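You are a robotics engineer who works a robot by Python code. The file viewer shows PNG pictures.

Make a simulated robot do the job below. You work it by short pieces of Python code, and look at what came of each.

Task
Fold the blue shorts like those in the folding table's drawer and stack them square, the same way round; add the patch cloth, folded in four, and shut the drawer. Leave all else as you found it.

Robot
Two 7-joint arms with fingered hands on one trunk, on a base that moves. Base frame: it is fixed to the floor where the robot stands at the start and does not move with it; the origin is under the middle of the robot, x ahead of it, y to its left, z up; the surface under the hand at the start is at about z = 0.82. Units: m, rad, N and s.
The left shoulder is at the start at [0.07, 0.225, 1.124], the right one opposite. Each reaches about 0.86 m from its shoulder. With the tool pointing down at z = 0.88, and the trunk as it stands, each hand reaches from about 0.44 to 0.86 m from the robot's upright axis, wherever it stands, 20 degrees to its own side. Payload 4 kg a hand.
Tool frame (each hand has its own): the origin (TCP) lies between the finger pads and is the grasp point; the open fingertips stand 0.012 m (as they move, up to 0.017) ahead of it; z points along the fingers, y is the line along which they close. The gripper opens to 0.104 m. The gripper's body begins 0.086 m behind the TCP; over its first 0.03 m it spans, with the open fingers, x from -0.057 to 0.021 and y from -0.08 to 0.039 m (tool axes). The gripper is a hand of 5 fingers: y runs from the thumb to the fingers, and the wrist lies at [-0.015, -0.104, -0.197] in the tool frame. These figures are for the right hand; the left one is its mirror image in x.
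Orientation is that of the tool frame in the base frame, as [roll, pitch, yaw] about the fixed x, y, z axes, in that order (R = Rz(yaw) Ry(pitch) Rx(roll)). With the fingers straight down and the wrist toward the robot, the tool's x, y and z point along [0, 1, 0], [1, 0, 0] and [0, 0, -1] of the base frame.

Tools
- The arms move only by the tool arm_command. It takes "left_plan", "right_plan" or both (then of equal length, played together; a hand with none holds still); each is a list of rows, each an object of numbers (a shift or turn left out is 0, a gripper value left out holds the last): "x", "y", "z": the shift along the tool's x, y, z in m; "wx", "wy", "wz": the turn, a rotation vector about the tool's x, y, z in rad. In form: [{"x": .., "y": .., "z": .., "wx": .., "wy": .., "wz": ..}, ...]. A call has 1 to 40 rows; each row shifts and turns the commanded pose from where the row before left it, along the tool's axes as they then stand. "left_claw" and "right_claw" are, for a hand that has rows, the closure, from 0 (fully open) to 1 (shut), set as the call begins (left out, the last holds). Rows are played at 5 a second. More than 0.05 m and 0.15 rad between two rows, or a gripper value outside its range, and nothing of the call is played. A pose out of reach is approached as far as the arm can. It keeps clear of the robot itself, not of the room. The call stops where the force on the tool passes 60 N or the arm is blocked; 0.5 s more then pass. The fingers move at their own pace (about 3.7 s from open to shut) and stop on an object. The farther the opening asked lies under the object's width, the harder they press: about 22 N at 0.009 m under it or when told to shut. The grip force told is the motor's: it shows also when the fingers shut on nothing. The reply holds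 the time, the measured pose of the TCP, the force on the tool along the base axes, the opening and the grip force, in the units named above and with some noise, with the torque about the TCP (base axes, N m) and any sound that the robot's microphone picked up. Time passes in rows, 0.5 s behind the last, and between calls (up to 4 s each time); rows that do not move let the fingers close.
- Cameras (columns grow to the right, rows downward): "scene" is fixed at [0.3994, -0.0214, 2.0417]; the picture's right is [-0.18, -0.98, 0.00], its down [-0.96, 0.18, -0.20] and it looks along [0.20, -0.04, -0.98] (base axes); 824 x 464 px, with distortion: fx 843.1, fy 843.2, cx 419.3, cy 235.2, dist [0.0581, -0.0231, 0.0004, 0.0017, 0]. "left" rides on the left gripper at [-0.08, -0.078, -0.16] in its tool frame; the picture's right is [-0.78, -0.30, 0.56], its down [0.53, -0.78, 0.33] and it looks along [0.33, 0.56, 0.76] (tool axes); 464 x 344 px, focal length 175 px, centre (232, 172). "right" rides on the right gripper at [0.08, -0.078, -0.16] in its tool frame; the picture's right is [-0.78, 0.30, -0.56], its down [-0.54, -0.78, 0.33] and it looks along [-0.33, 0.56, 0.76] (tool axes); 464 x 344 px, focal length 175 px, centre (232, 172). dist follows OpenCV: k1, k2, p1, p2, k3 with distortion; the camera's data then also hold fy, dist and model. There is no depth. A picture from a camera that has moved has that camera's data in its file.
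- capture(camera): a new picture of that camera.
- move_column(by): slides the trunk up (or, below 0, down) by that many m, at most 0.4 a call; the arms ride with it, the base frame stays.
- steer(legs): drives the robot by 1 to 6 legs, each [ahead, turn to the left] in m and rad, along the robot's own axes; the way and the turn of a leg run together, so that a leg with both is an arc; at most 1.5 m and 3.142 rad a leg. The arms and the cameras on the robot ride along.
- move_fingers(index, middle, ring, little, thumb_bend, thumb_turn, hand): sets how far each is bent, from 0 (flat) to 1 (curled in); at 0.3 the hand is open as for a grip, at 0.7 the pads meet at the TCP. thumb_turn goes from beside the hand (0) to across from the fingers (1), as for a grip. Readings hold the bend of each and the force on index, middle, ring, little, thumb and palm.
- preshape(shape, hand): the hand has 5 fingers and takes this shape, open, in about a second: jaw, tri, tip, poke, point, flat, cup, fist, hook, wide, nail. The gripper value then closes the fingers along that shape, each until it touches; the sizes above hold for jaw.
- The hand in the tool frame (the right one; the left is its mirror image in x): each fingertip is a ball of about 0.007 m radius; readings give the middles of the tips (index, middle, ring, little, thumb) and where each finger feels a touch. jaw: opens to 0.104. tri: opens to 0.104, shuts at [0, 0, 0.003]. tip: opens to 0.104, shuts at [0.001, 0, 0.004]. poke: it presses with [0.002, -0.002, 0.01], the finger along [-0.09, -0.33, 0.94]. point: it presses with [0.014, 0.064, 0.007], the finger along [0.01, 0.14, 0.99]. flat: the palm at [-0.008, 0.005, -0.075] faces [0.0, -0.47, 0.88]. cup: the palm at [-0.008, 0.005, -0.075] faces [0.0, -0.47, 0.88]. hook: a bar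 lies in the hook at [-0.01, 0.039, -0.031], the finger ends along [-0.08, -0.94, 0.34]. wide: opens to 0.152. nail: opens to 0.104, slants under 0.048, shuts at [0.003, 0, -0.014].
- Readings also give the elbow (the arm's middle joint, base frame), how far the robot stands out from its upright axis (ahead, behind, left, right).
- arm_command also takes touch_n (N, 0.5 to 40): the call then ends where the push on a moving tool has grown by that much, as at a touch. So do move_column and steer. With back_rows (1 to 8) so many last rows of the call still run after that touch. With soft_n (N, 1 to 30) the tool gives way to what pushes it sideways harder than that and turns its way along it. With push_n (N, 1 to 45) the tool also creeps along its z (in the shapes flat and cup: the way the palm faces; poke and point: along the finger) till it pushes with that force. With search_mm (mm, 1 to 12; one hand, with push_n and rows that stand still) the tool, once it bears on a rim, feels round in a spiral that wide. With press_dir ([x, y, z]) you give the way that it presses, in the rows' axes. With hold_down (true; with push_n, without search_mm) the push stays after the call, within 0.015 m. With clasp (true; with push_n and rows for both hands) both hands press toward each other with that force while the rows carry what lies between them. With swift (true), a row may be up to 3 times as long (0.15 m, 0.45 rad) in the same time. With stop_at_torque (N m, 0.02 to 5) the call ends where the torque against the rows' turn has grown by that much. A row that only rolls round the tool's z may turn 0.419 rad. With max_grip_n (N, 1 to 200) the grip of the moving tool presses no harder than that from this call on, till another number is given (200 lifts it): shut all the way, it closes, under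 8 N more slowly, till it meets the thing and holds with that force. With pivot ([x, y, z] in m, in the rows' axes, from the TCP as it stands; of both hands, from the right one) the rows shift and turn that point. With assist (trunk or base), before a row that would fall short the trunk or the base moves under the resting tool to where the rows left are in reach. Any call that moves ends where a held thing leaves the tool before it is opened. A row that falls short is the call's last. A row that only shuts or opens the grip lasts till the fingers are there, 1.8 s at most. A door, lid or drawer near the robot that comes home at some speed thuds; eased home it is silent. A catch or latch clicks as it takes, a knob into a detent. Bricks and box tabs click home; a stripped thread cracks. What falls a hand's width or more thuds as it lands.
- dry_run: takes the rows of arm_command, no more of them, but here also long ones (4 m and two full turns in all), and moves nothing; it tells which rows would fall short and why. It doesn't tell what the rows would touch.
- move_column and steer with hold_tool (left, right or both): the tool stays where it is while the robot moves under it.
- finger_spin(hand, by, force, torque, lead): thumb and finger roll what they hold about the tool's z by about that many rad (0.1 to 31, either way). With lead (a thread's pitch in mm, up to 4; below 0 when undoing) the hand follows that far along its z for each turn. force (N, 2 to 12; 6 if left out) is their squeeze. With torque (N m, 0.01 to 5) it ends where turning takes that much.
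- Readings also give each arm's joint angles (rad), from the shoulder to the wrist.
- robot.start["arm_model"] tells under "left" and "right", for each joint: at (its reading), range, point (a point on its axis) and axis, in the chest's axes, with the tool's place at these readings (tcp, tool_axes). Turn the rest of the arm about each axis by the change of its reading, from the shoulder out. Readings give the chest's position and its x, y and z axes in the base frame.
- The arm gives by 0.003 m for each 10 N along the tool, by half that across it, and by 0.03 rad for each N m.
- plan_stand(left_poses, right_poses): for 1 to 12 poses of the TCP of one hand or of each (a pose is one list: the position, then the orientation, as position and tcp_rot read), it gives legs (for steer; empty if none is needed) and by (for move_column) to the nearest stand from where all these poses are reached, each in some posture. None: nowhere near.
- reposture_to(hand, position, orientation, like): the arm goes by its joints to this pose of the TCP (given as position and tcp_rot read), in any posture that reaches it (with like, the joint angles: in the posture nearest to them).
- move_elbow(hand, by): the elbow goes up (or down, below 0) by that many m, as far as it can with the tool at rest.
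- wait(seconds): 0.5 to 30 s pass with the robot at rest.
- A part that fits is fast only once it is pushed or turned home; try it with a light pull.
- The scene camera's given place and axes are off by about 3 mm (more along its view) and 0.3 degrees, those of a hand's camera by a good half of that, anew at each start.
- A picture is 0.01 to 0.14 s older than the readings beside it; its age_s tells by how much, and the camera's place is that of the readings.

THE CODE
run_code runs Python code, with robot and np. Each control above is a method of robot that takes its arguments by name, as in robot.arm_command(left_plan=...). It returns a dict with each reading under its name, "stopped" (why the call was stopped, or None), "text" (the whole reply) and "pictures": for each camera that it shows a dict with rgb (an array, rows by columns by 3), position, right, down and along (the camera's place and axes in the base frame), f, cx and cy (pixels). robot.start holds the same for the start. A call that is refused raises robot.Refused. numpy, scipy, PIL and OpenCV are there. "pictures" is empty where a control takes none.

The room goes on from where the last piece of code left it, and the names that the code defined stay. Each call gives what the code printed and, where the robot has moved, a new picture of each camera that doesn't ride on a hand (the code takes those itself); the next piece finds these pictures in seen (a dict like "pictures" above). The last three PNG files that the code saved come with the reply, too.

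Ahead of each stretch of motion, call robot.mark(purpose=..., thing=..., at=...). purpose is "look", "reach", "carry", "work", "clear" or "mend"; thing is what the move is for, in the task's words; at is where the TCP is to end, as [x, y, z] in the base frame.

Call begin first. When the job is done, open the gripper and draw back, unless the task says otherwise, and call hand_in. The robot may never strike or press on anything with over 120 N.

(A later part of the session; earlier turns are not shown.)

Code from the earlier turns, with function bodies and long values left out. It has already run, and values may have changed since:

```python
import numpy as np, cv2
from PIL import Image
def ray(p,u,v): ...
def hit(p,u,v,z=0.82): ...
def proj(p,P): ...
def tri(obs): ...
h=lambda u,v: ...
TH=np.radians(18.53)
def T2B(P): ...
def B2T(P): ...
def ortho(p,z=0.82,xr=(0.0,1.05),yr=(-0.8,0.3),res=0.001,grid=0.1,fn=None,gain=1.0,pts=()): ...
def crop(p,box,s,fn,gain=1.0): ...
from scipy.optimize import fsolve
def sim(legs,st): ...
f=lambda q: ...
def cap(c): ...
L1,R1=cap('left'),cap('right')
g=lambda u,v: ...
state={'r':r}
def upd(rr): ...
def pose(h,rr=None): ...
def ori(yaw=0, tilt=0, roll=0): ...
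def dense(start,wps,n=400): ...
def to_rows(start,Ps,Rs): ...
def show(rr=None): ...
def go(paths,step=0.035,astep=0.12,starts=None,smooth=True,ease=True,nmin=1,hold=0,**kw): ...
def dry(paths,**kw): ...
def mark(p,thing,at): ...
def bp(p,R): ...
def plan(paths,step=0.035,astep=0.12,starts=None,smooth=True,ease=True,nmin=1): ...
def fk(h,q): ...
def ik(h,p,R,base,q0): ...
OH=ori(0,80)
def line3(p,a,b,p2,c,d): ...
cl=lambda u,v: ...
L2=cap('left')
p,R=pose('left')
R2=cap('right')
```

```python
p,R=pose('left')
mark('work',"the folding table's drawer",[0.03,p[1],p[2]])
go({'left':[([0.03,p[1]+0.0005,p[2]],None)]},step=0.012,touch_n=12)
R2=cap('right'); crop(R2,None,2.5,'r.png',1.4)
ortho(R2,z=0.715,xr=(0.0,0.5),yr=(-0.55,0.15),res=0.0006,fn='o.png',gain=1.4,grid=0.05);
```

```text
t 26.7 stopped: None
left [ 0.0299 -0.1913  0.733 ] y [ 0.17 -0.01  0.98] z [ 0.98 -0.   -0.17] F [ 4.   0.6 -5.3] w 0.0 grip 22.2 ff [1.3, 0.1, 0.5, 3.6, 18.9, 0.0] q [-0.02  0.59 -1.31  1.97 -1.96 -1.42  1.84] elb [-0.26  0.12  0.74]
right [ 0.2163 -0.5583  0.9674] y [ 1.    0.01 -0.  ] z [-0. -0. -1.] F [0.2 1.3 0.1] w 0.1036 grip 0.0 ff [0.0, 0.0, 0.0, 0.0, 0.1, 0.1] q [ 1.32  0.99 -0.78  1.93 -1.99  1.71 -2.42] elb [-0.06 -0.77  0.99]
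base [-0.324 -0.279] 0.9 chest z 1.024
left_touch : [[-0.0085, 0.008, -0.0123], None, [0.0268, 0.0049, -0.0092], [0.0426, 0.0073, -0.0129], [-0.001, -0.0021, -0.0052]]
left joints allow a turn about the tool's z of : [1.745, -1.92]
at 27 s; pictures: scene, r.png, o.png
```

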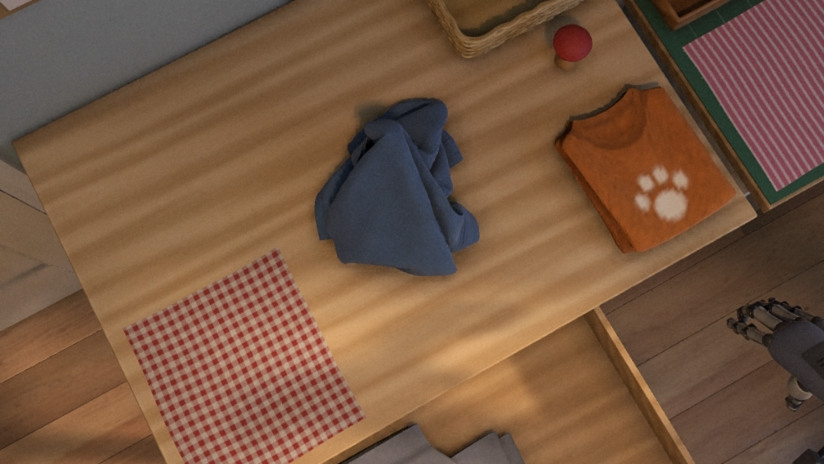

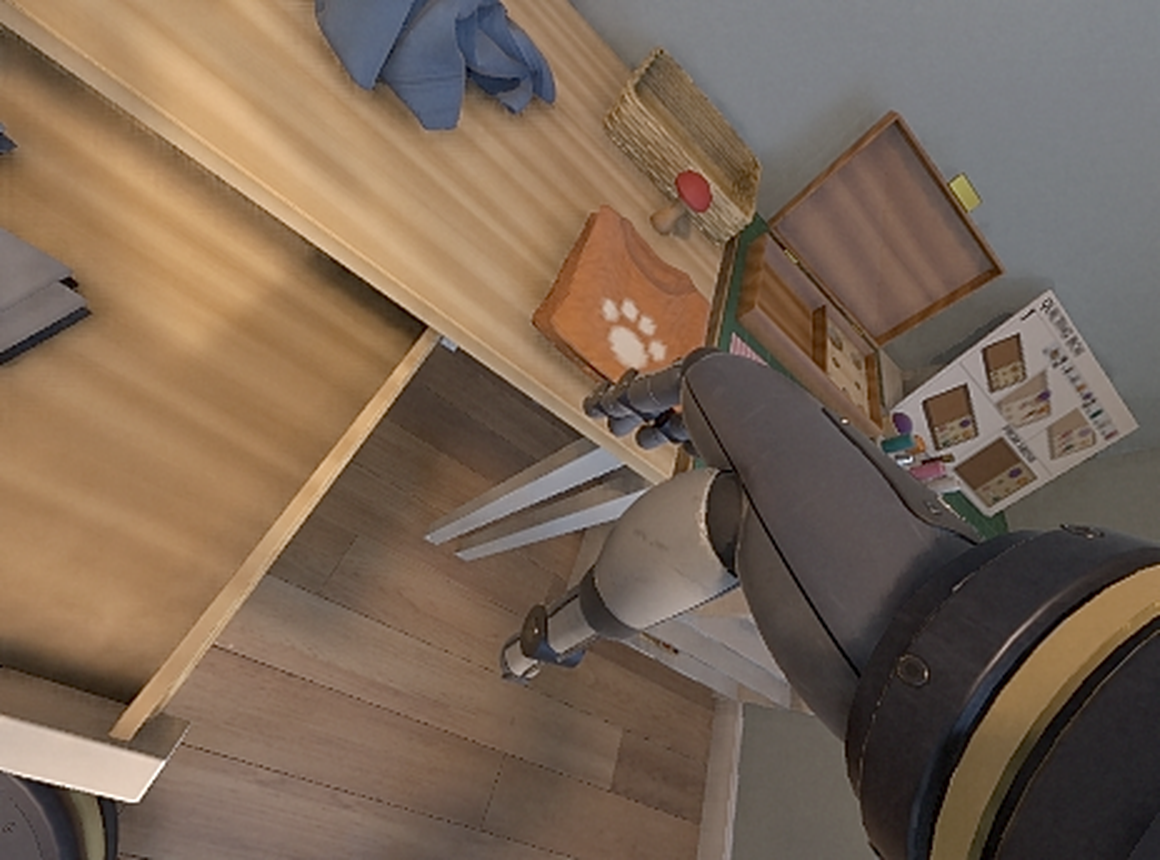

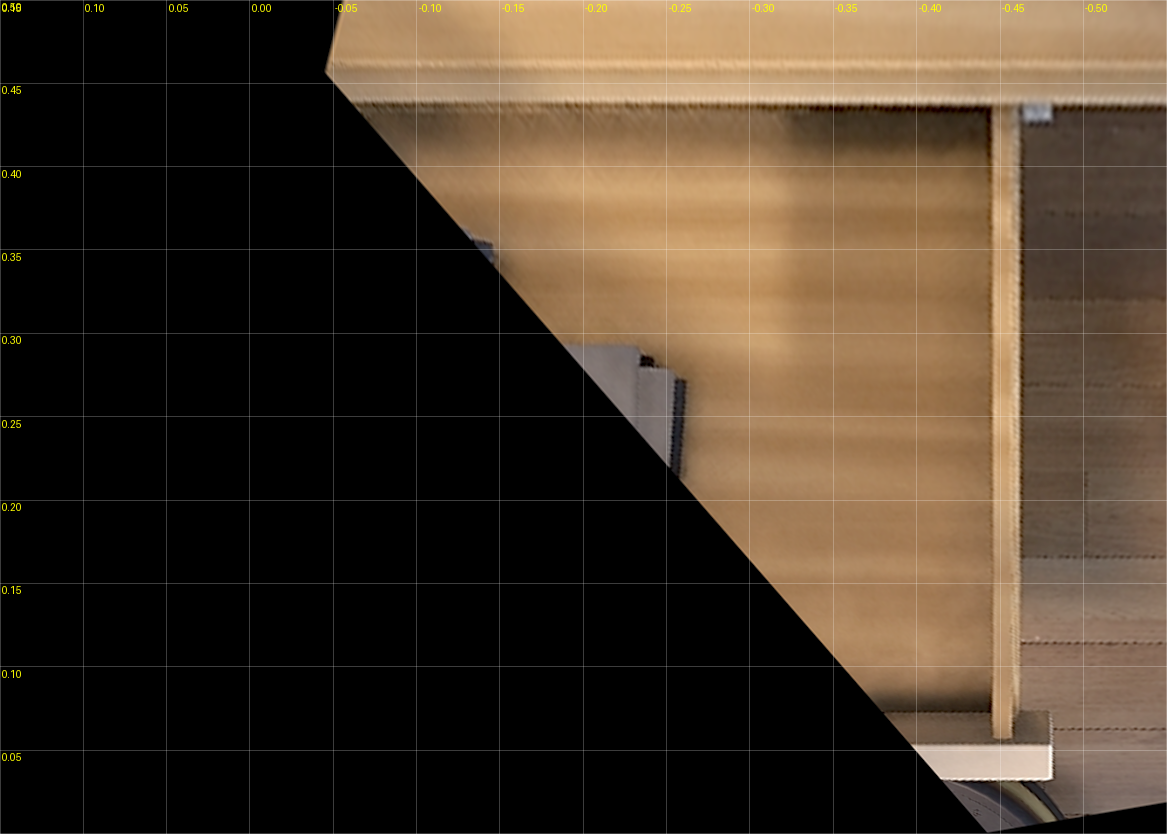

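```python
def camat(h,p,R):
    s=1 if h=='right' else -1
    o=np.array([0.08*s,-0.078,-0.16]); rt=np.array([-0.776,0.297*s,-0.557*s]); dn=np.array([-0.535*s,-0.777,0.332]); al=np.array([-0.334*s,0.556,0.761])
    return dict(position=T2B(np.array(p)+R@o),right=T2B(R@rt),down=T2B(R@dn),along=T2B(R@al),f=174.7,cx=232.,cy=172.)
C=np.array([[0.08,-0.26,0.72],[0.36,-0.26,0.72],[0.36,0.09,0.72],[0.08,0.09,0.72]])
for p_,O in [([0.2,-0.33,0.93],ori(45)),([0.2,-0.3,0.9],ori(45,10)),([0.2,-0.3,0.9],ori(60,10)),([0.2,-0.25,0.9],ori(45,0)),([0.18,-0.25,0.92],ori(35,0))]:
    print(p_,proj(camat('right',p_,O),T2B(C)).round(0).tolist())
dry({'right':[([0.2,-0.27,0.91],ori(45,5))]})
```

```text
[0.2, -0.33, 0.93] [[89.0, 209.0], [223.0, 177.0], [184.0, 67.0], [51.0, 37.0]]
[0.2, -0.3, 0.9] [[74.0, 245.0], [225.0, 198.0], [178.0, 90.0], [38.0, 57.0]]
[0.2, -0.3, 0.9] [[84.0, 221.0], [233.0, 213.0], [210.0, 109.0], [105.0, 68.0]]
[0.2, -0.25, 0.9] [[99.0, 259.0], [240.0, 203.0], [197.0, 82.0], [55.0, 58.0]]
[0.18, -0.25, 0.92] [[120.0, 262.0], [237.0, 191.0], [177.0, 77.0], [29.0, 74.0]]
rows 10
every row is in reach
right fingertips at the last pose, as now bent (base frame): [[0.296, -0.138, 0.913], [0.311, -0.145, 0.912], [0.326, -0.153, 0.916], [0.338, -0.163, 0.935], [0.249, -0.246, 0.903]]
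at 27 s; pictures: scene
```

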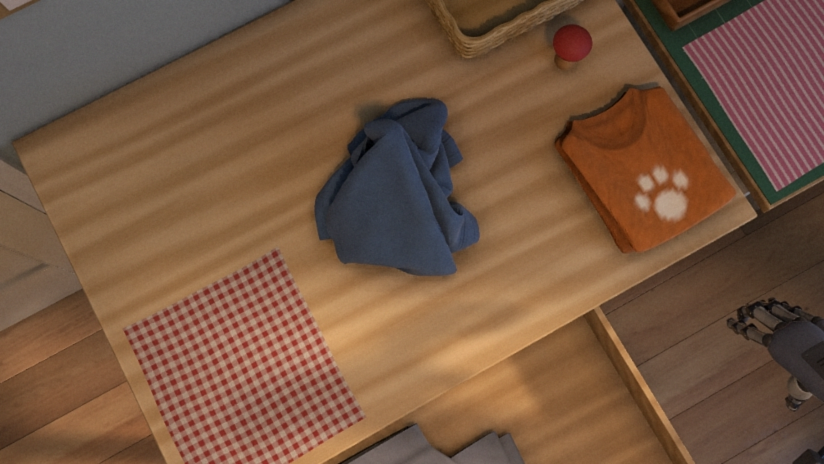

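```python
mark('look',"the folded shorts in the drawer",[0.2,-0.26,0.92])
go({'right':[([0.2,-0.26,0.92],ori(42,3))]})
R3=cap('right'); crop(R3,None,2.8,'r.png',1.3)
ortho(R3,z=0.715,xr=(0.0,0.45),yr=(-0.35,0.15),res=0.0005,fn='o.png',gain=1.3,grid=0.05);
```

```text
t 29.9 stopped: None
left [ 0.0299 -0.1913  0.7329] y [ 0.17 -0.01  0.98] z [ 0.98 -0.   -0.17] F [ 3.2  0.6 -5.3] w 0.0 grip 22.2 ff [1.5, 0.0, 0.4, 3.4, 19.0, 0.0] q [-0.02  0.59 -1.31  1.97 -1.96 -1.42  1.85] elb [-0.26  0.12  0.74]
right [ 0.1988 -0.2608  0.9204] y [0.74 0.67 0.06] z [ 0.04  0.03 -1.  ] F [ 1.   0.9 -0.2] w 0.1036 grip 0.1 ff [0.1, 0.0, 0.0, 0.0, 0.0, 0.1] q [ 1.33  0.4  -1.    1.86 -2.07  1.5  -2.58] elb [ 0.05 -0.61  0.96]
base [-0.324 -0.279] 0.9 chest z 1.0243
left_touch : [[-0.0086, 0.0078, -0.0123], None, [0.0266, 0.0052, -0.0094], [0.0431, 0.0082, -0.0134], [-0.0006, -0.0015, -0.0051]]
right joints allow a turn about the tool's z of : [5.934, -0.349]
at 30 s; pictures: scene, r.png, o.png
```

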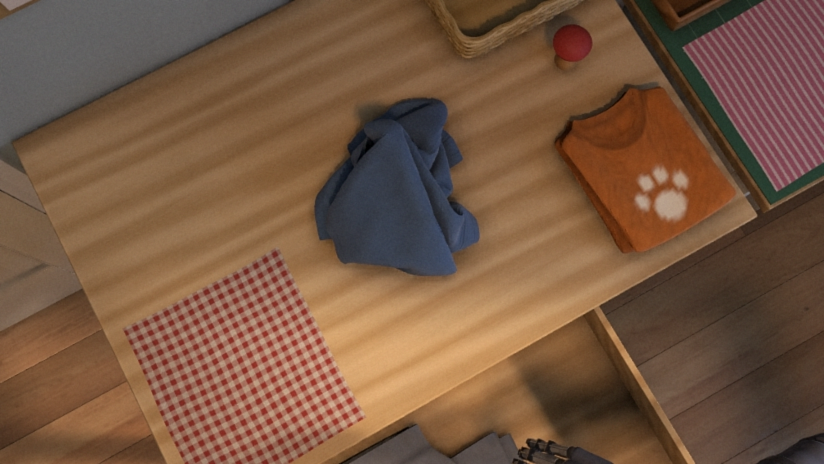

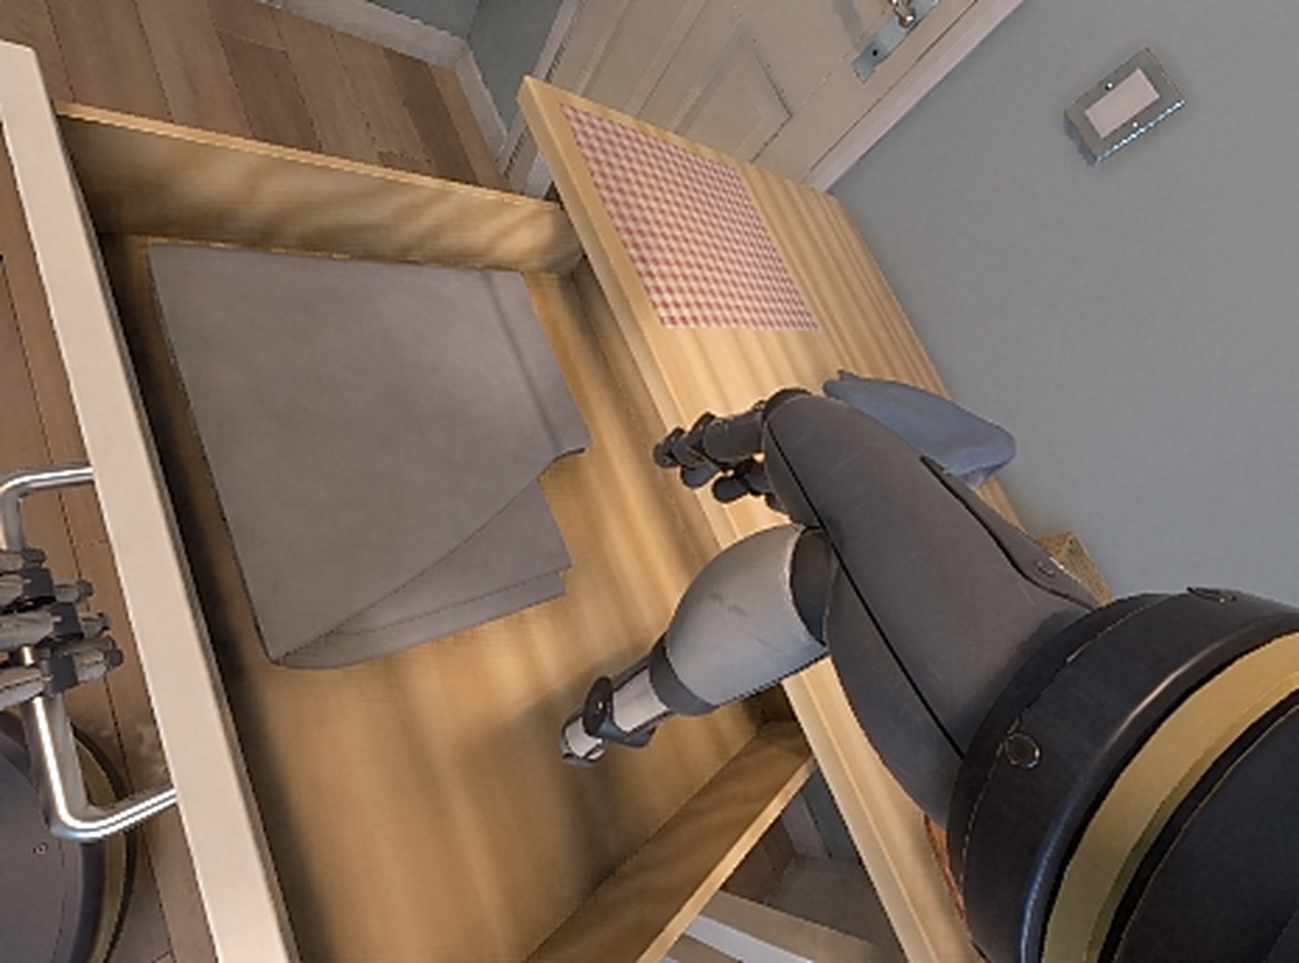

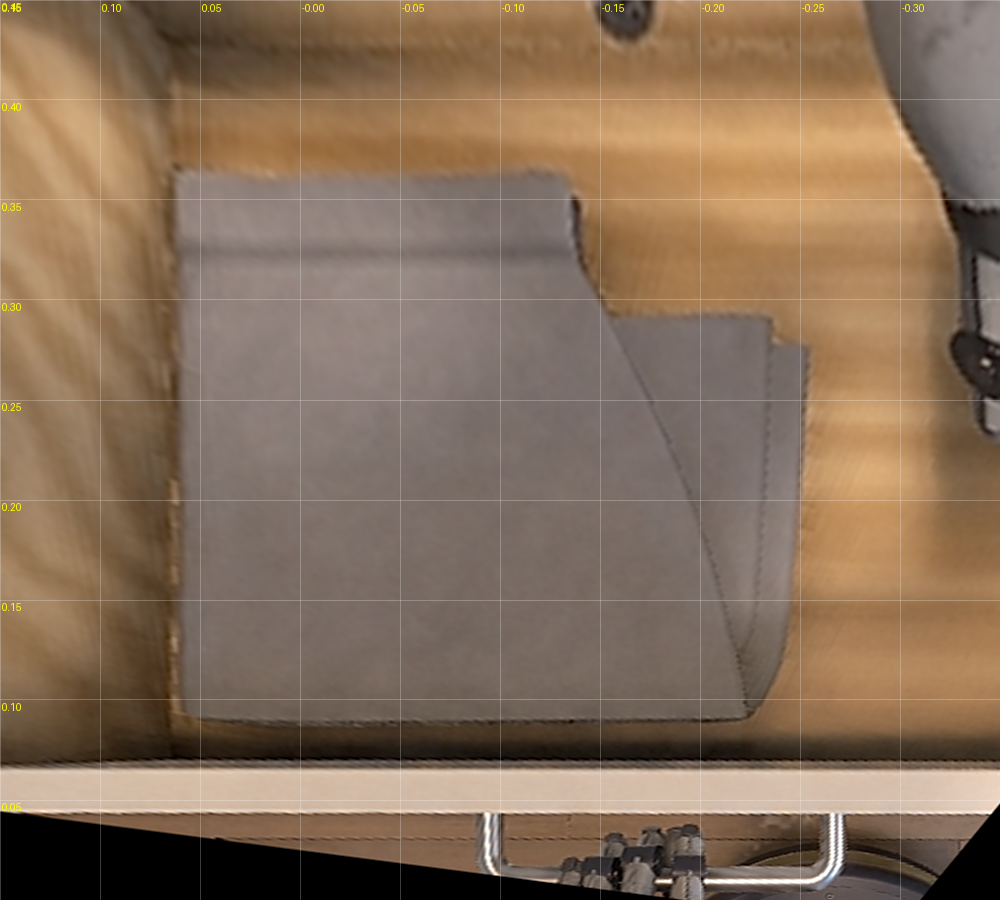

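```python
def capn(c,n=6):
    ps=[cap(c) for _ in range(n)]
    p=dict(ps[-1]); p['rgb']=np.clip(np.mean([q['rgb'].astype(float) for q in ps],0).round(),0,255).astype(np.uint8); return p
R3=capn('right',8); S3=capn('scene',8)
def enh(p,box,s,fn,lo=1,hi=99):
    im=p['rgb'][box[1]:box[3],box[0]:box[2]].astype(float)
    a,b=np.percentile(im,lo),np.percentile(im,hi)
    im=np.clip((im-a)/(b-a),0,1)**0.8*255
    I=Image.fromarray(im.astype(np.uint8)); I.resize((int(I.width*s),int(I.height*s)),Image.LANCZOS).save(fn)
enh(R3,(40,75,220,250),6,'a.png')
enh(R2,(0,30,70,160),8,'b.png')
enh(S3,(330,400,540,464),6,'c.png')
```

```text
at 30 s; pictures: a.png, b.png, c.png
```

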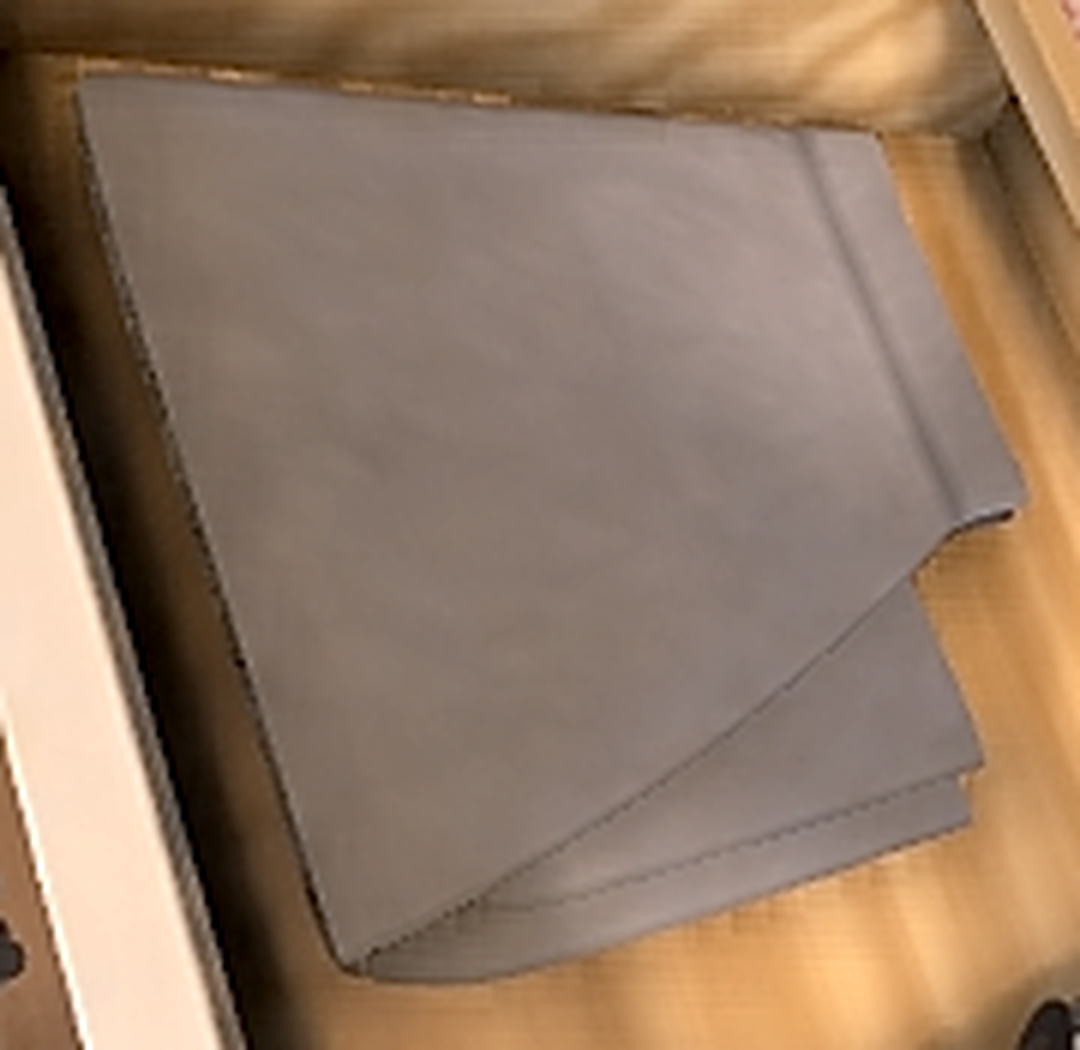

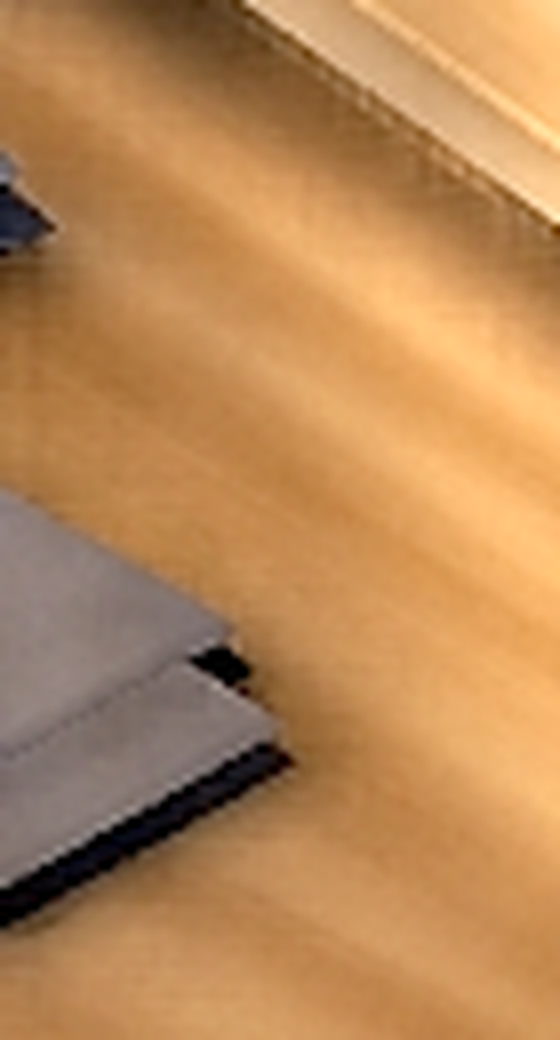

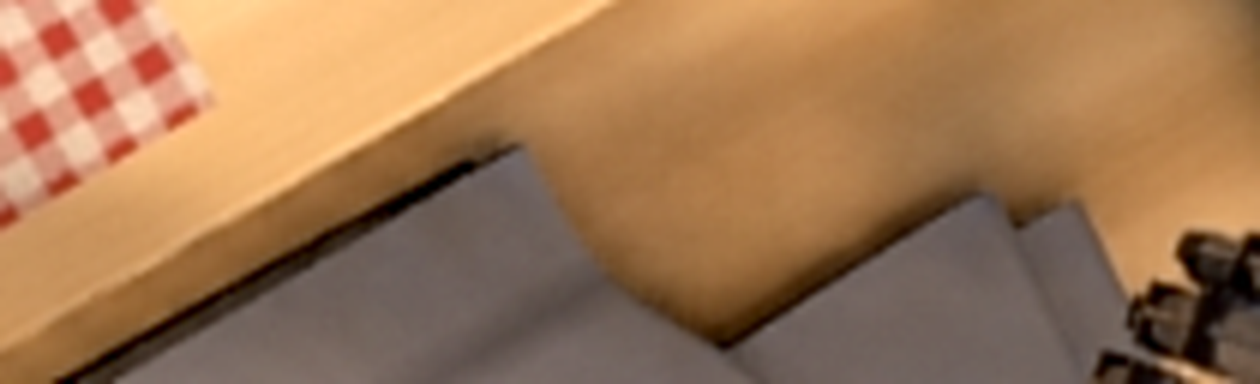

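```python
def cx(box,s): return lambda u,v:(box[0]+(u+.5)/s-.5,box[1]+(v+.5)/s-.5)
A=cx((40,75),6); B=cx((0,30),8); Cc=cx((330,400),6)
for n,obs in dict(Bleg=[(R3,*A(985,765)),(R2,*B(236,630))],Aleg=[(R3,*A(972,820)),(R2,*B(283,728))],Bleg_s=[(R3,*A(985,765)),(S3,*Cc(985,192))],waist=[(R3,*A(1025,490)),(S3,*Cc(523,146))]).items():
    X,res=tri(obs); print(n,B2T(X).round(4),res)
G=cx((0,0),2.8)
for z in (0.70,0.715,0.725,0.735):
    print(z,[B2T(hit(R3,*A(*uv),z))[:2].round(3).tolist() for uv in [(78,75),(877,135),(1025,490),(345,968),(985,765),(972,820)]])
print('floor/left wall',[B2T(hit(R3,*A(500,90),z)).round(3) for z in (0.69,0.70,0.71)])
print('left rim',[B2T(hit(R3,*G(300,147),z)).round(3) for z in (0.76,0.77,0.78)])
print('front top corner',B2T(tri([(R2,*g(139,802)),(L1,*g(1117,174))])[0]))
print('front top',[ (B2T(hit(R3,*G(150,600),z)).round(3),B2T(hit(R3,*G(215,600),z)).round(3)) for z in (0.77,0.78,0.79)])
print('right floor',line3(R3,G(560,927),G(720,768),S3,(590.5,322),(667,450)) if False else '')
print('right wall foot',[(z,B2T(hit(R3,*G(640,846),z)).round(4),B2T(hit(S3,625,378,z)).round(4)) for z in (0.69,0.70,0.71)])
```

```text
Bleg [ 0.2899 -0.2359  0.7187] [0.0007 0.0007]
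Aleg [ 0.2783 -0.2533  0.7128] [0.0001 0.0001]
Bleg_s [ 0.286  -0.2323  0.7225] [0.0041 0.0041]
waist [ 0.3521 -0.1322  0.7284] [0.0007 0.0007]
0.7 [[0.093, 0.071], [0.377, 0.075], [0.375, -0.123], [0.093, -0.222], [0.3, -0.235], [0.286, -0.253]]
0.715 [[0.093, 0.058], [0.366, 0.062], [0.363, -0.128], [0.092, -0.224], [0.291, -0.236], [0.277, -0.253]]
0.725 [[0.092, 0.049], [0.358, 0.053], [0.355, -0.132], [0.092, -0.225], [0.285, -0.237], [0.272, -0.253]]
0.735 [[0.092, 0.04], [0.35, 0.044], [0.347, -0.135], [0.091, -0.226], [0.28, -0.237], [0.266, -0.254]]
floor/left wall [array([0.217, 0.09 , 0.69 ]), array([0.213, 0.081, 0.7  ]), array([0.21 , 0.072, 0.71 ])]
left rim [array([0.188, 0.117, 0.76 ]), array([0.185, 0.105, 0.77 ]), array([0.181, 0.094, 0.78 ])]
front top corner [ 0.19469886 -0.38363864  0.97169593]
front top [(array([ 0.056, -0.184,  0.77 ]), array([ 0.077, -0.193,  0.77 ])), (array([ 0.057, -0.187,  0.78 ]), array([ 0.077, -0.195,  0.78 ])), (array([ 0.058, -0.189,  0.79 ]), array([ 0.077, -0.197,  0.79 ]))]
right floor 
right wall foot [(0.69, array([ 0.2693, -0.4543,  0.69  ]), array([ 0.2545, -0.4519,  0.69  ])), (0.7, array([ 0.2644, -0.4492,  0.7   ]), array([ 0.2554, -0.4497,  0.7   ])), (0.71, array([ 0.2595, -0.4441,  0.71  ]), array([ 0.2562, -0.4474,  0.71  ]))]
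at 30 s; pictures: none, as the robot has not moved
```

```python
p,R=pose('left')
mark('work',"the folding table's drawer",[0.396,-0.1918,0.733])
st=(p,R)
xs=list(np.linspace(p[0],0.36,13)[1:])+[0.375,0.385,0.391,0.395,0.397]
xs=[p[0]+0.012]+xs
rows=to_rows(st,[np.array([x,-0.1916,0.733]) for x in xs],[R]*len(xs))
upd(robot.arm_command(left_plan=rows,soft_n=10)); show()
```

```text
t 33.8 stopped: None
left [ 0.3966 -0.1916  0.7331] y [ 0.17 -0.    0.99] z [ 0.99 -0.01 -0.17] F [-5.3 -0.2 -3.2] w 0.0 grip 21.7 ff [0.0, 0.0, 0.0, 0.1, 6.1, 0.0] q [ 0.67  0.2  -1.09  0.97 -1.72 -1.03  2.37] elb [-0.05 -0.    0.77]
right [ 0.199  -0.2611  0.9203] y [0.74 0.67 0.05] z [ 0.04  0.03 -1.  ] F [0.7 1.1 0. ] w 0.1036 grip 0.0 ff [0.0, 0.0, 0.0, 0.0, 0.0, 0.1] q [ 1.33  0.4  -1.    1.86 -2.07  1.5  -2.58] elb [ 0.05 -0.61  0.96]
base [-0.324 -0.279] 0.9 chest z 1.0243
left_touch : [None, None, None, None, [-0.0006, -0.0051, -0.022]]
left joints allow a turn about the tool's z of : [1.396, -1.571]
at 34 s; pictures: scene
```

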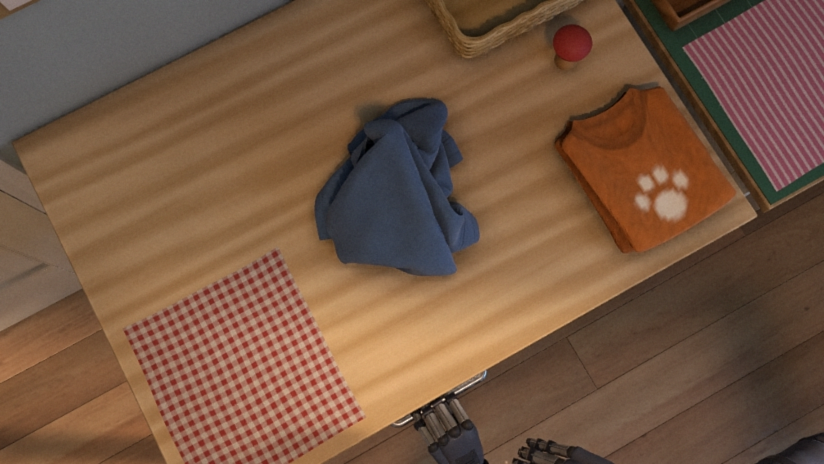

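```python
mark('clear',"the drawer's handle",[0.236,-0.12,0.90])
upd(robot.arm_command(left_plan=[dict(x=0)]*3,left_claw=0.66))
print(state['r']['left_gripper_width'],state['r']['left_finger forces'])
```

```text
0.036 [0.1, 6.3, 0.0, 0.0, 0.0, 0.0]
at 36 s; pictures: scene
```

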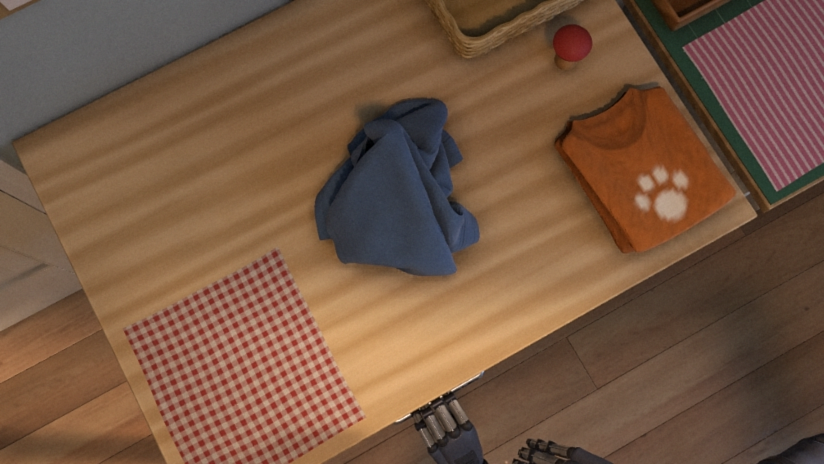

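```python
pr,Rr=pose('right')
mark('clear',"the drawer's handle",[0.236,-0.11,0.90])
go({'left':[([0.34,-0.1916,0.732],OH),([0.285,-0.17,0.77],ori(-3,58)),([0.236,-0.11,0.90],ori(-15,10))],
    'right':[([0.199,-0.30,0.918],ori(38,3)),([0.198,-0.36,0.912],ori(30,6)),([0.196,-0.43,0.90],ori(20,10))]})
mark('reach',"the blue shorts",[0.56,-0.38,1.0])
upd(robot.move_column(by=0.1))
b=state['r']['robot x, y, heading']; st=[*B2T([b[0],b[1],0])[:2],b[2]-TH]
f=lambda q:(sim([[q[1]/2,q[0]-st[2]],[q[1]/2,-q[0]]],st)-[0.04,-0.23,0])[:2]
q=fsolve(f,[0.2,0.36]); legs=[[float(q[1]/2),float(q[0]-st[2])],[float(q[1]/2),float(-q[0])]]; print(legs)
upd(robot.steer(legs=legs)); show()
L4,R4,S4=capn('left'),capn('right'),capn('scene')
crop(L4,None,2.8,'l.png',1.4); crop(R4,None,2.8,'r.png',1.4)
```

```text
t 39.1 stopped: None
left [ 0.2388 -0.1104  0.9024] y [ 0.95 -0.25  0.16] z [ 0.16 -0.04 -0.99] F [ 0.3  0.7 -3.1] w 0.0356 grip 0.0 ff [0.0, 0.1, 0.0, 0.1, 0.0, 0.0] q [ 1.08  0.73 -0.76  2.02  0.86 -1.52  0.66] elb [-0.03  0.16  0.92]
right [ 0.1971 -0.4301  0.9001] y [0.93 0.34 0.17] z [ 0.16  0.06 -0.99] F [-0.2  1.9  0.4] w 0.1036 grip 0.1 ff [0.1, 0.0, 0.0, 0.0, 0.1, 0.1] q [ 1.13  0.89 -0.85  2.18 -2.18  1.43 -2.39] elb [-0.05 -0.75  0.94]
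base [-0.324 -0.279] 0.9 chest z 1.0237
left joints allow a turn about the tool's z of : [3.491, -2.269]
right joints allow a turn about the tool's z of : [5.585, -0.349]
[[0.18424180212008268, 0.24236803181809824], [0.18424180212008268, -0.25795852142354897]]
t 44.2 stopped: None
left [ 0.608  -0.0716  1.0023] y [ 0.95 -0.27  0.16] z [ 0.16 -0.05 -0.99] F [-0.5  0.7 -2.5] w 0.0356 grip 0.1 ff [0.0, 0.1, 0.0, 0.1, 0.0, 0.0] q [ 1.08  0.74 -0.76  2.02  0.86 -1.51  0.67] elb [0.34 0.2  1.02]
right [ 0.5617 -0.3902  1.0001] y [0.93 0.33 0.17] z [ 0.16  0.06 -0.99] F [-0.3 -0.5 -1. ] w 0.1036 grip 0.1 ff [0.0, 0.1, 0.0, 0.0, 0.0, 0.0] q [ 1.12  0.88 -0.85  2.18 -2.18  1.44 -2.39] elb [ 0.32 -0.7   1.04]
base [ 0.043 -0.235] -0.0 chest z 1.1246
at 44 s; pictures: scene, l.png, r.png
```

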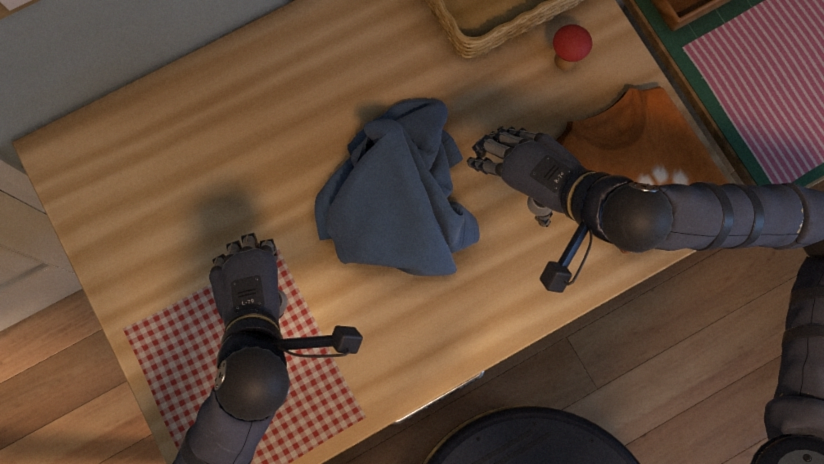

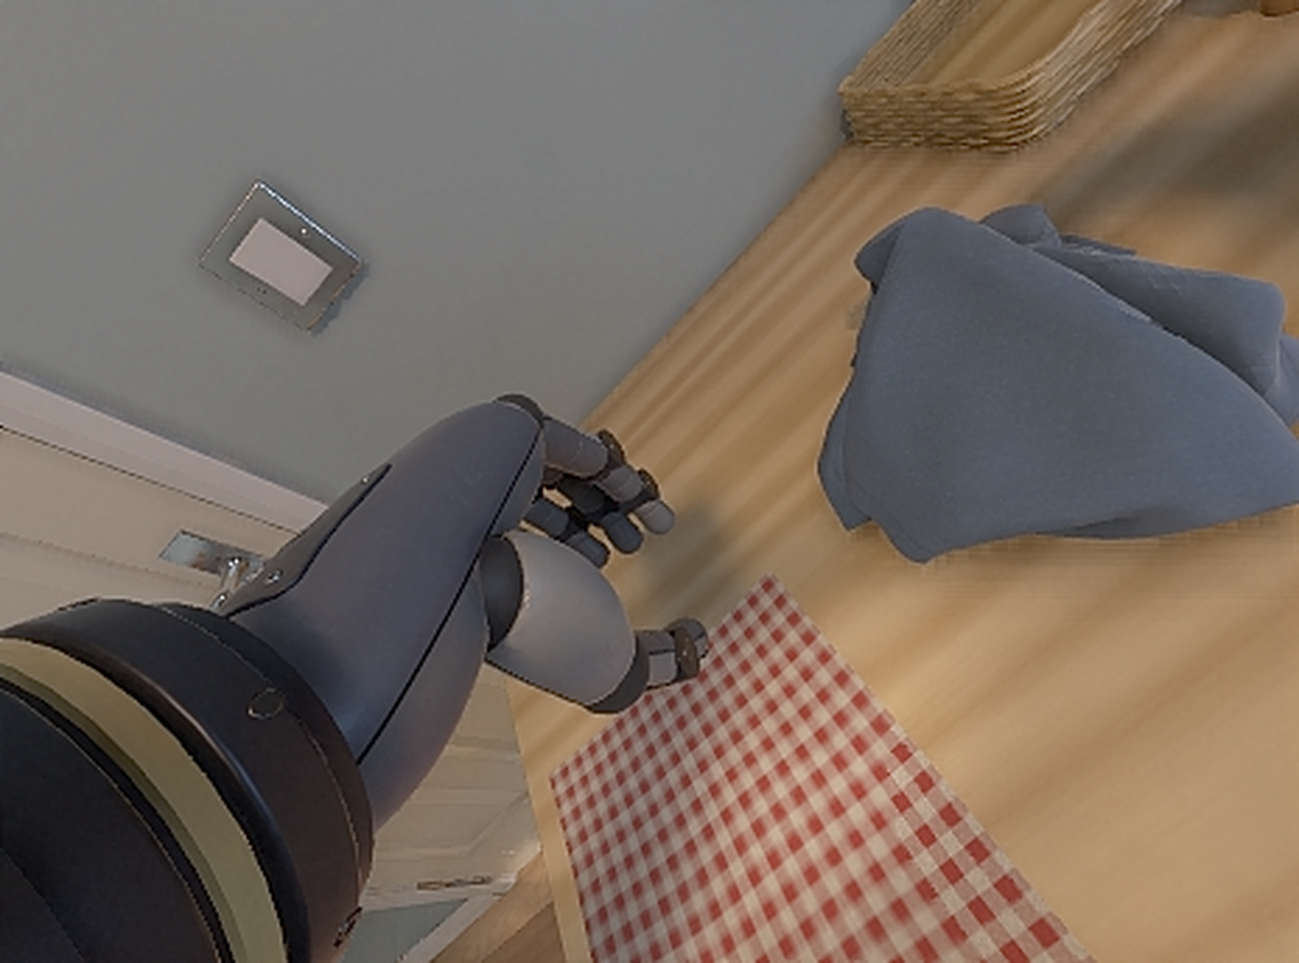

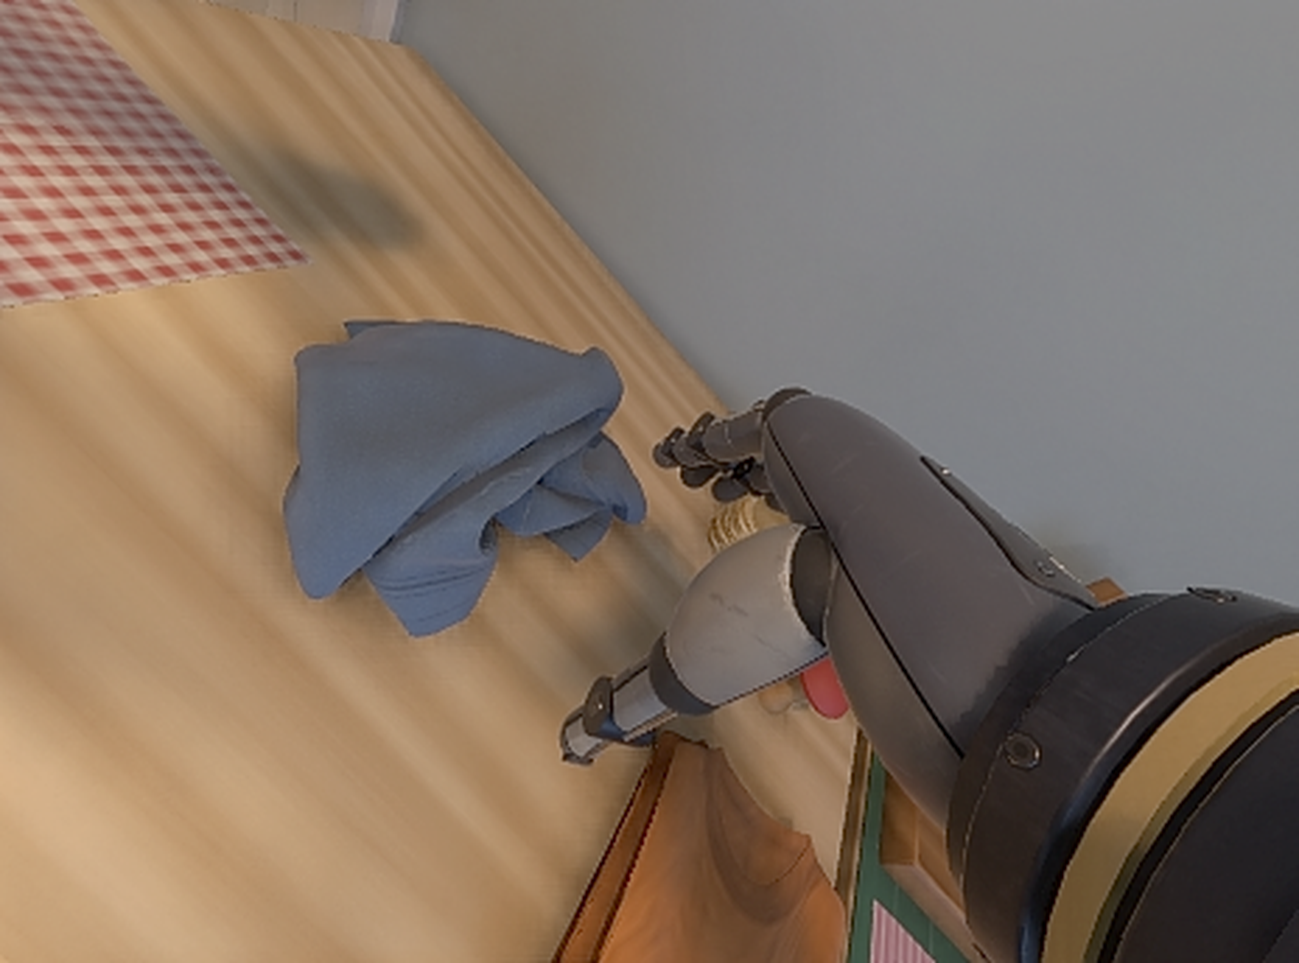

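```python
def enhb(p,box,s,fn):
    im=p['rgb'][box[1]:box[3],box[0]:box[2]].astype(float)
    m=im[...,2]>im[...,0]+3
    gr=im.mean(-1); a,b=np.percentile(gr[m],0.5),np.percentile(gr[m],99.5)
    gr=np.clip((gr-a)/(b-a),0,1)*235+10
    out=np.where(m[...,None],np.stack([gr*0.9,gr*0.95,gr],-1),im*0.6)
    I=Image.fromarray(out.astype(np.uint8)); I.resize((int(I.width*s),int(I.height*s)),Image.BICUBIC).save(fn)
enhb(R4,(95,105,240,235),8,'a.png'); enhb(L4,(285,65,464,210),7,'b.png'); enhb(S3,(305,88,490,285),6,'c.png')
```

```text
at 44 s; pictures: a.png, b.png, c.png
```

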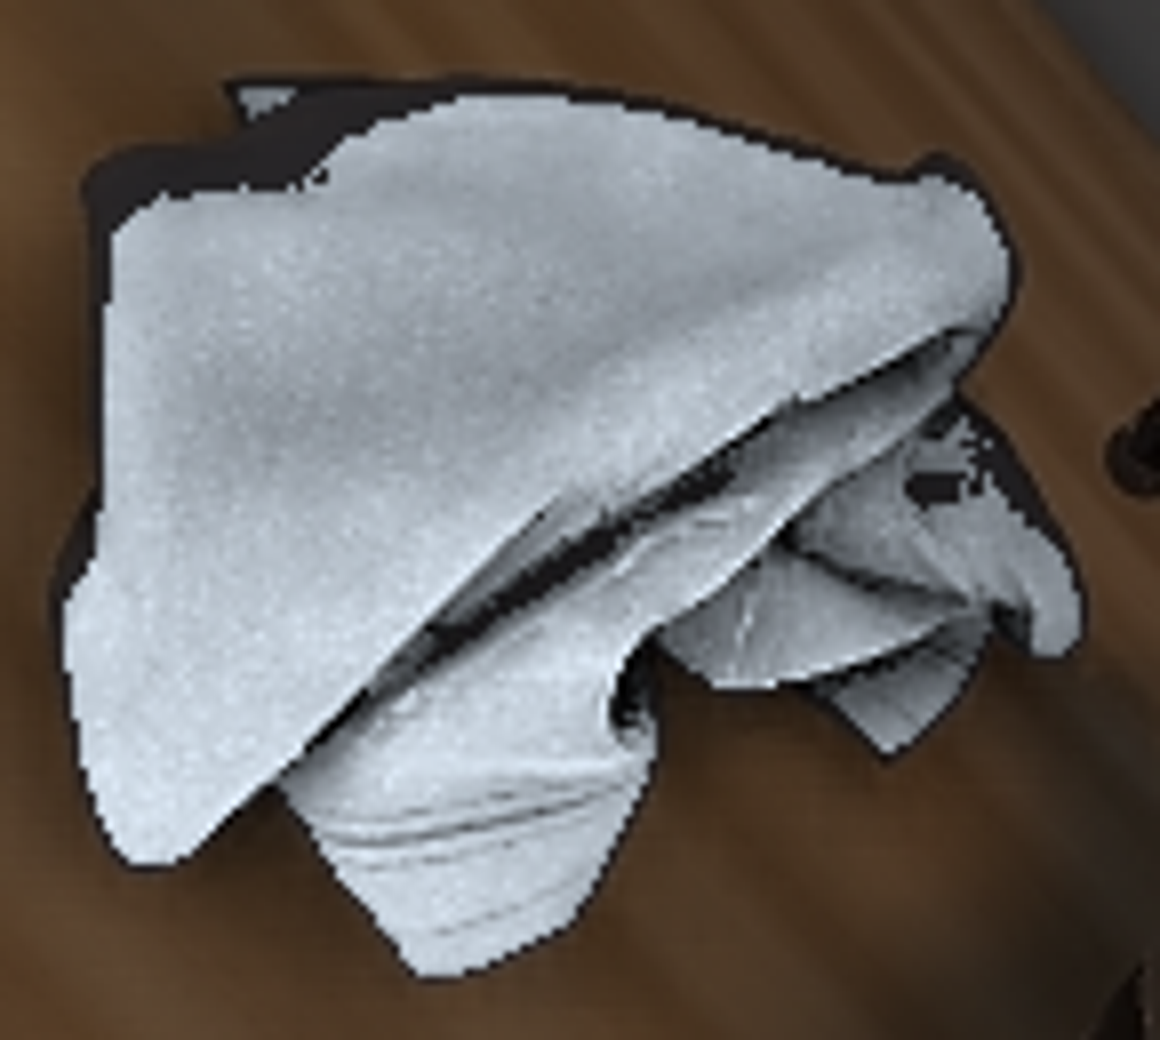

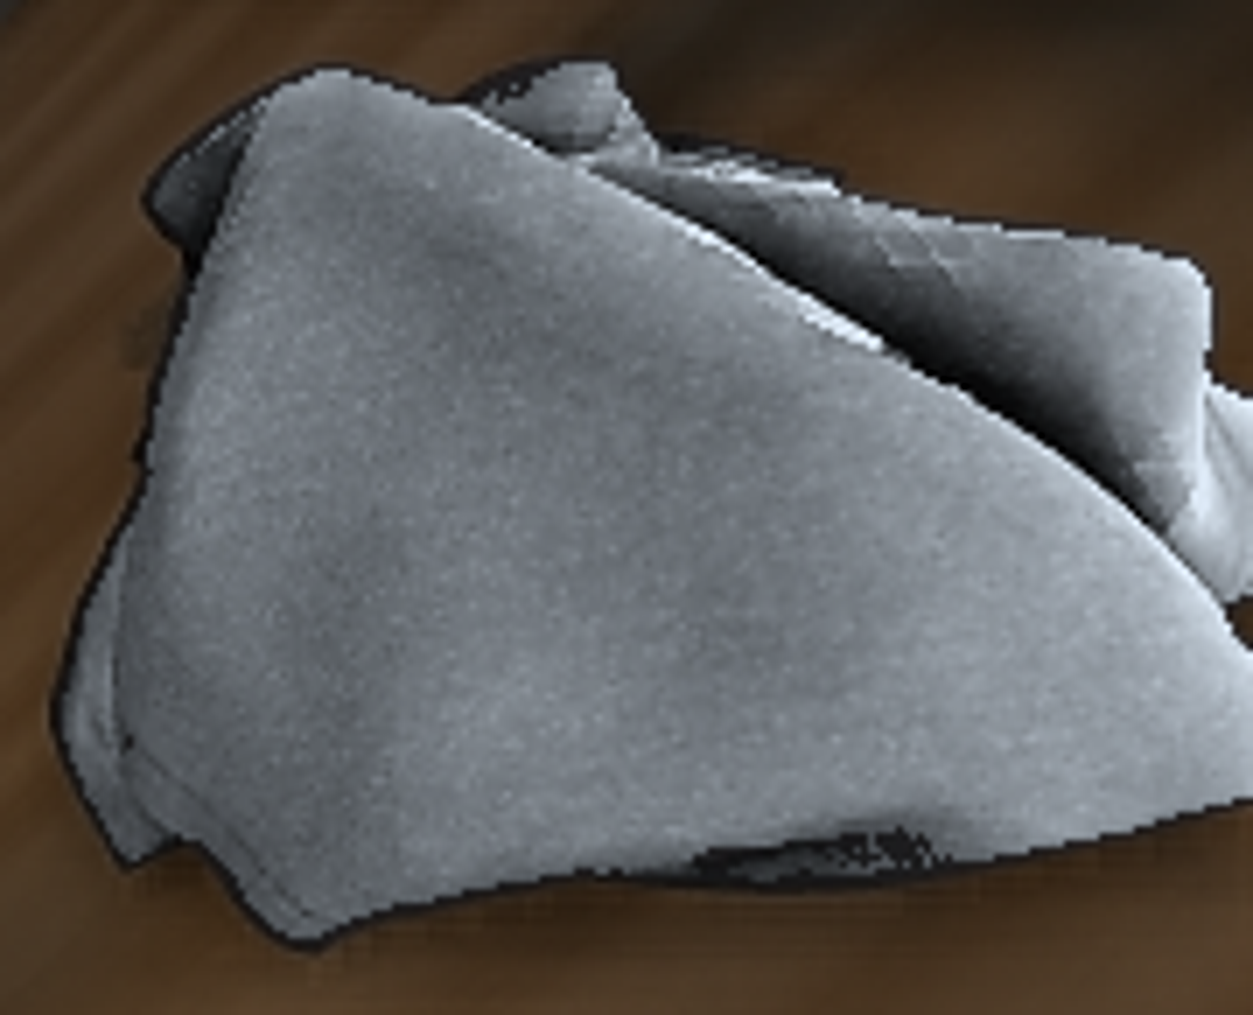

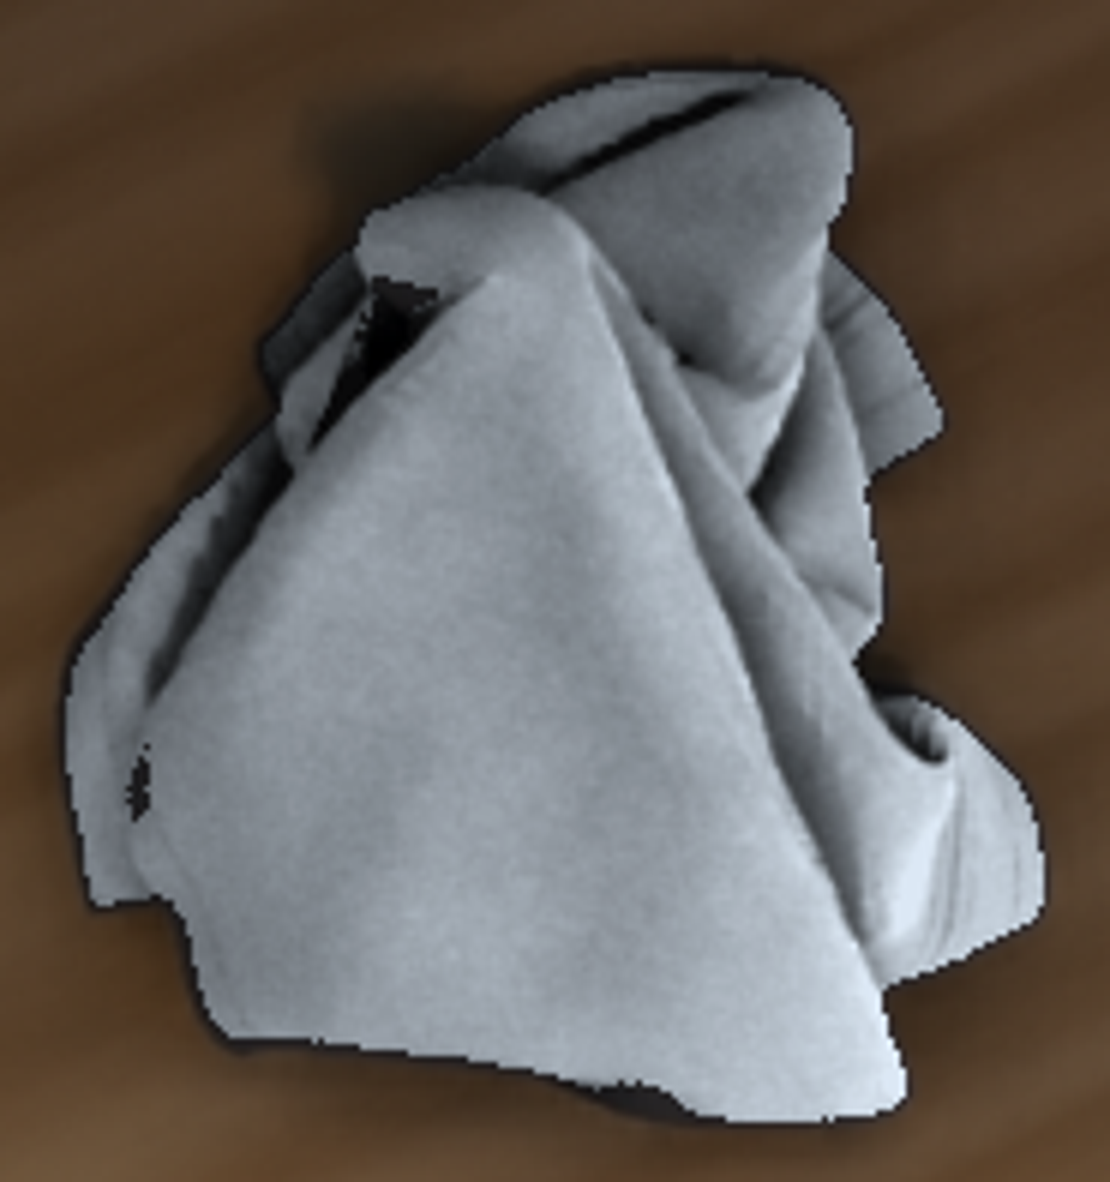

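```python
ortho(R4,z=0.824,xr=(0.48,0.82),yr=(-0.48,-0.05),res=0.0004,fn='a.png',gain=1.4,grid=0.05)
ortho(S4,z=0.824,xr=(0.48,0.82),yr=(-0.48,-0.05),res=0.0004,fn='b.png',gain=1.8,grid=0.05)
ortho(L4,z=0.824,xr=(0.48,0.82),yr=(-0.3,0.2),res=0.0005,fn='c.png',gain=1.4,grid=0.05);
A=cx((95,105),8)
print('C1',B2T(tri([(R4,*A(418,978)),(R2,*g(424,129))])[0]), B2T(tri([(R4,*A(418,978)),(R3,*G(1000,480))])[0])*0)
print('C2',B2T(tri([(R4,*A(892,762)),(R2,*g(516,114))])[0]))
```

```text
C1 [ 0.54705616 -0.34550627  0.8223263 ] [ 0. -0.  0.]
C2 [ 0.66945408 -0.38966151  0.82815811]
at 44 s; pictures: a.png, b.png, c.png
```

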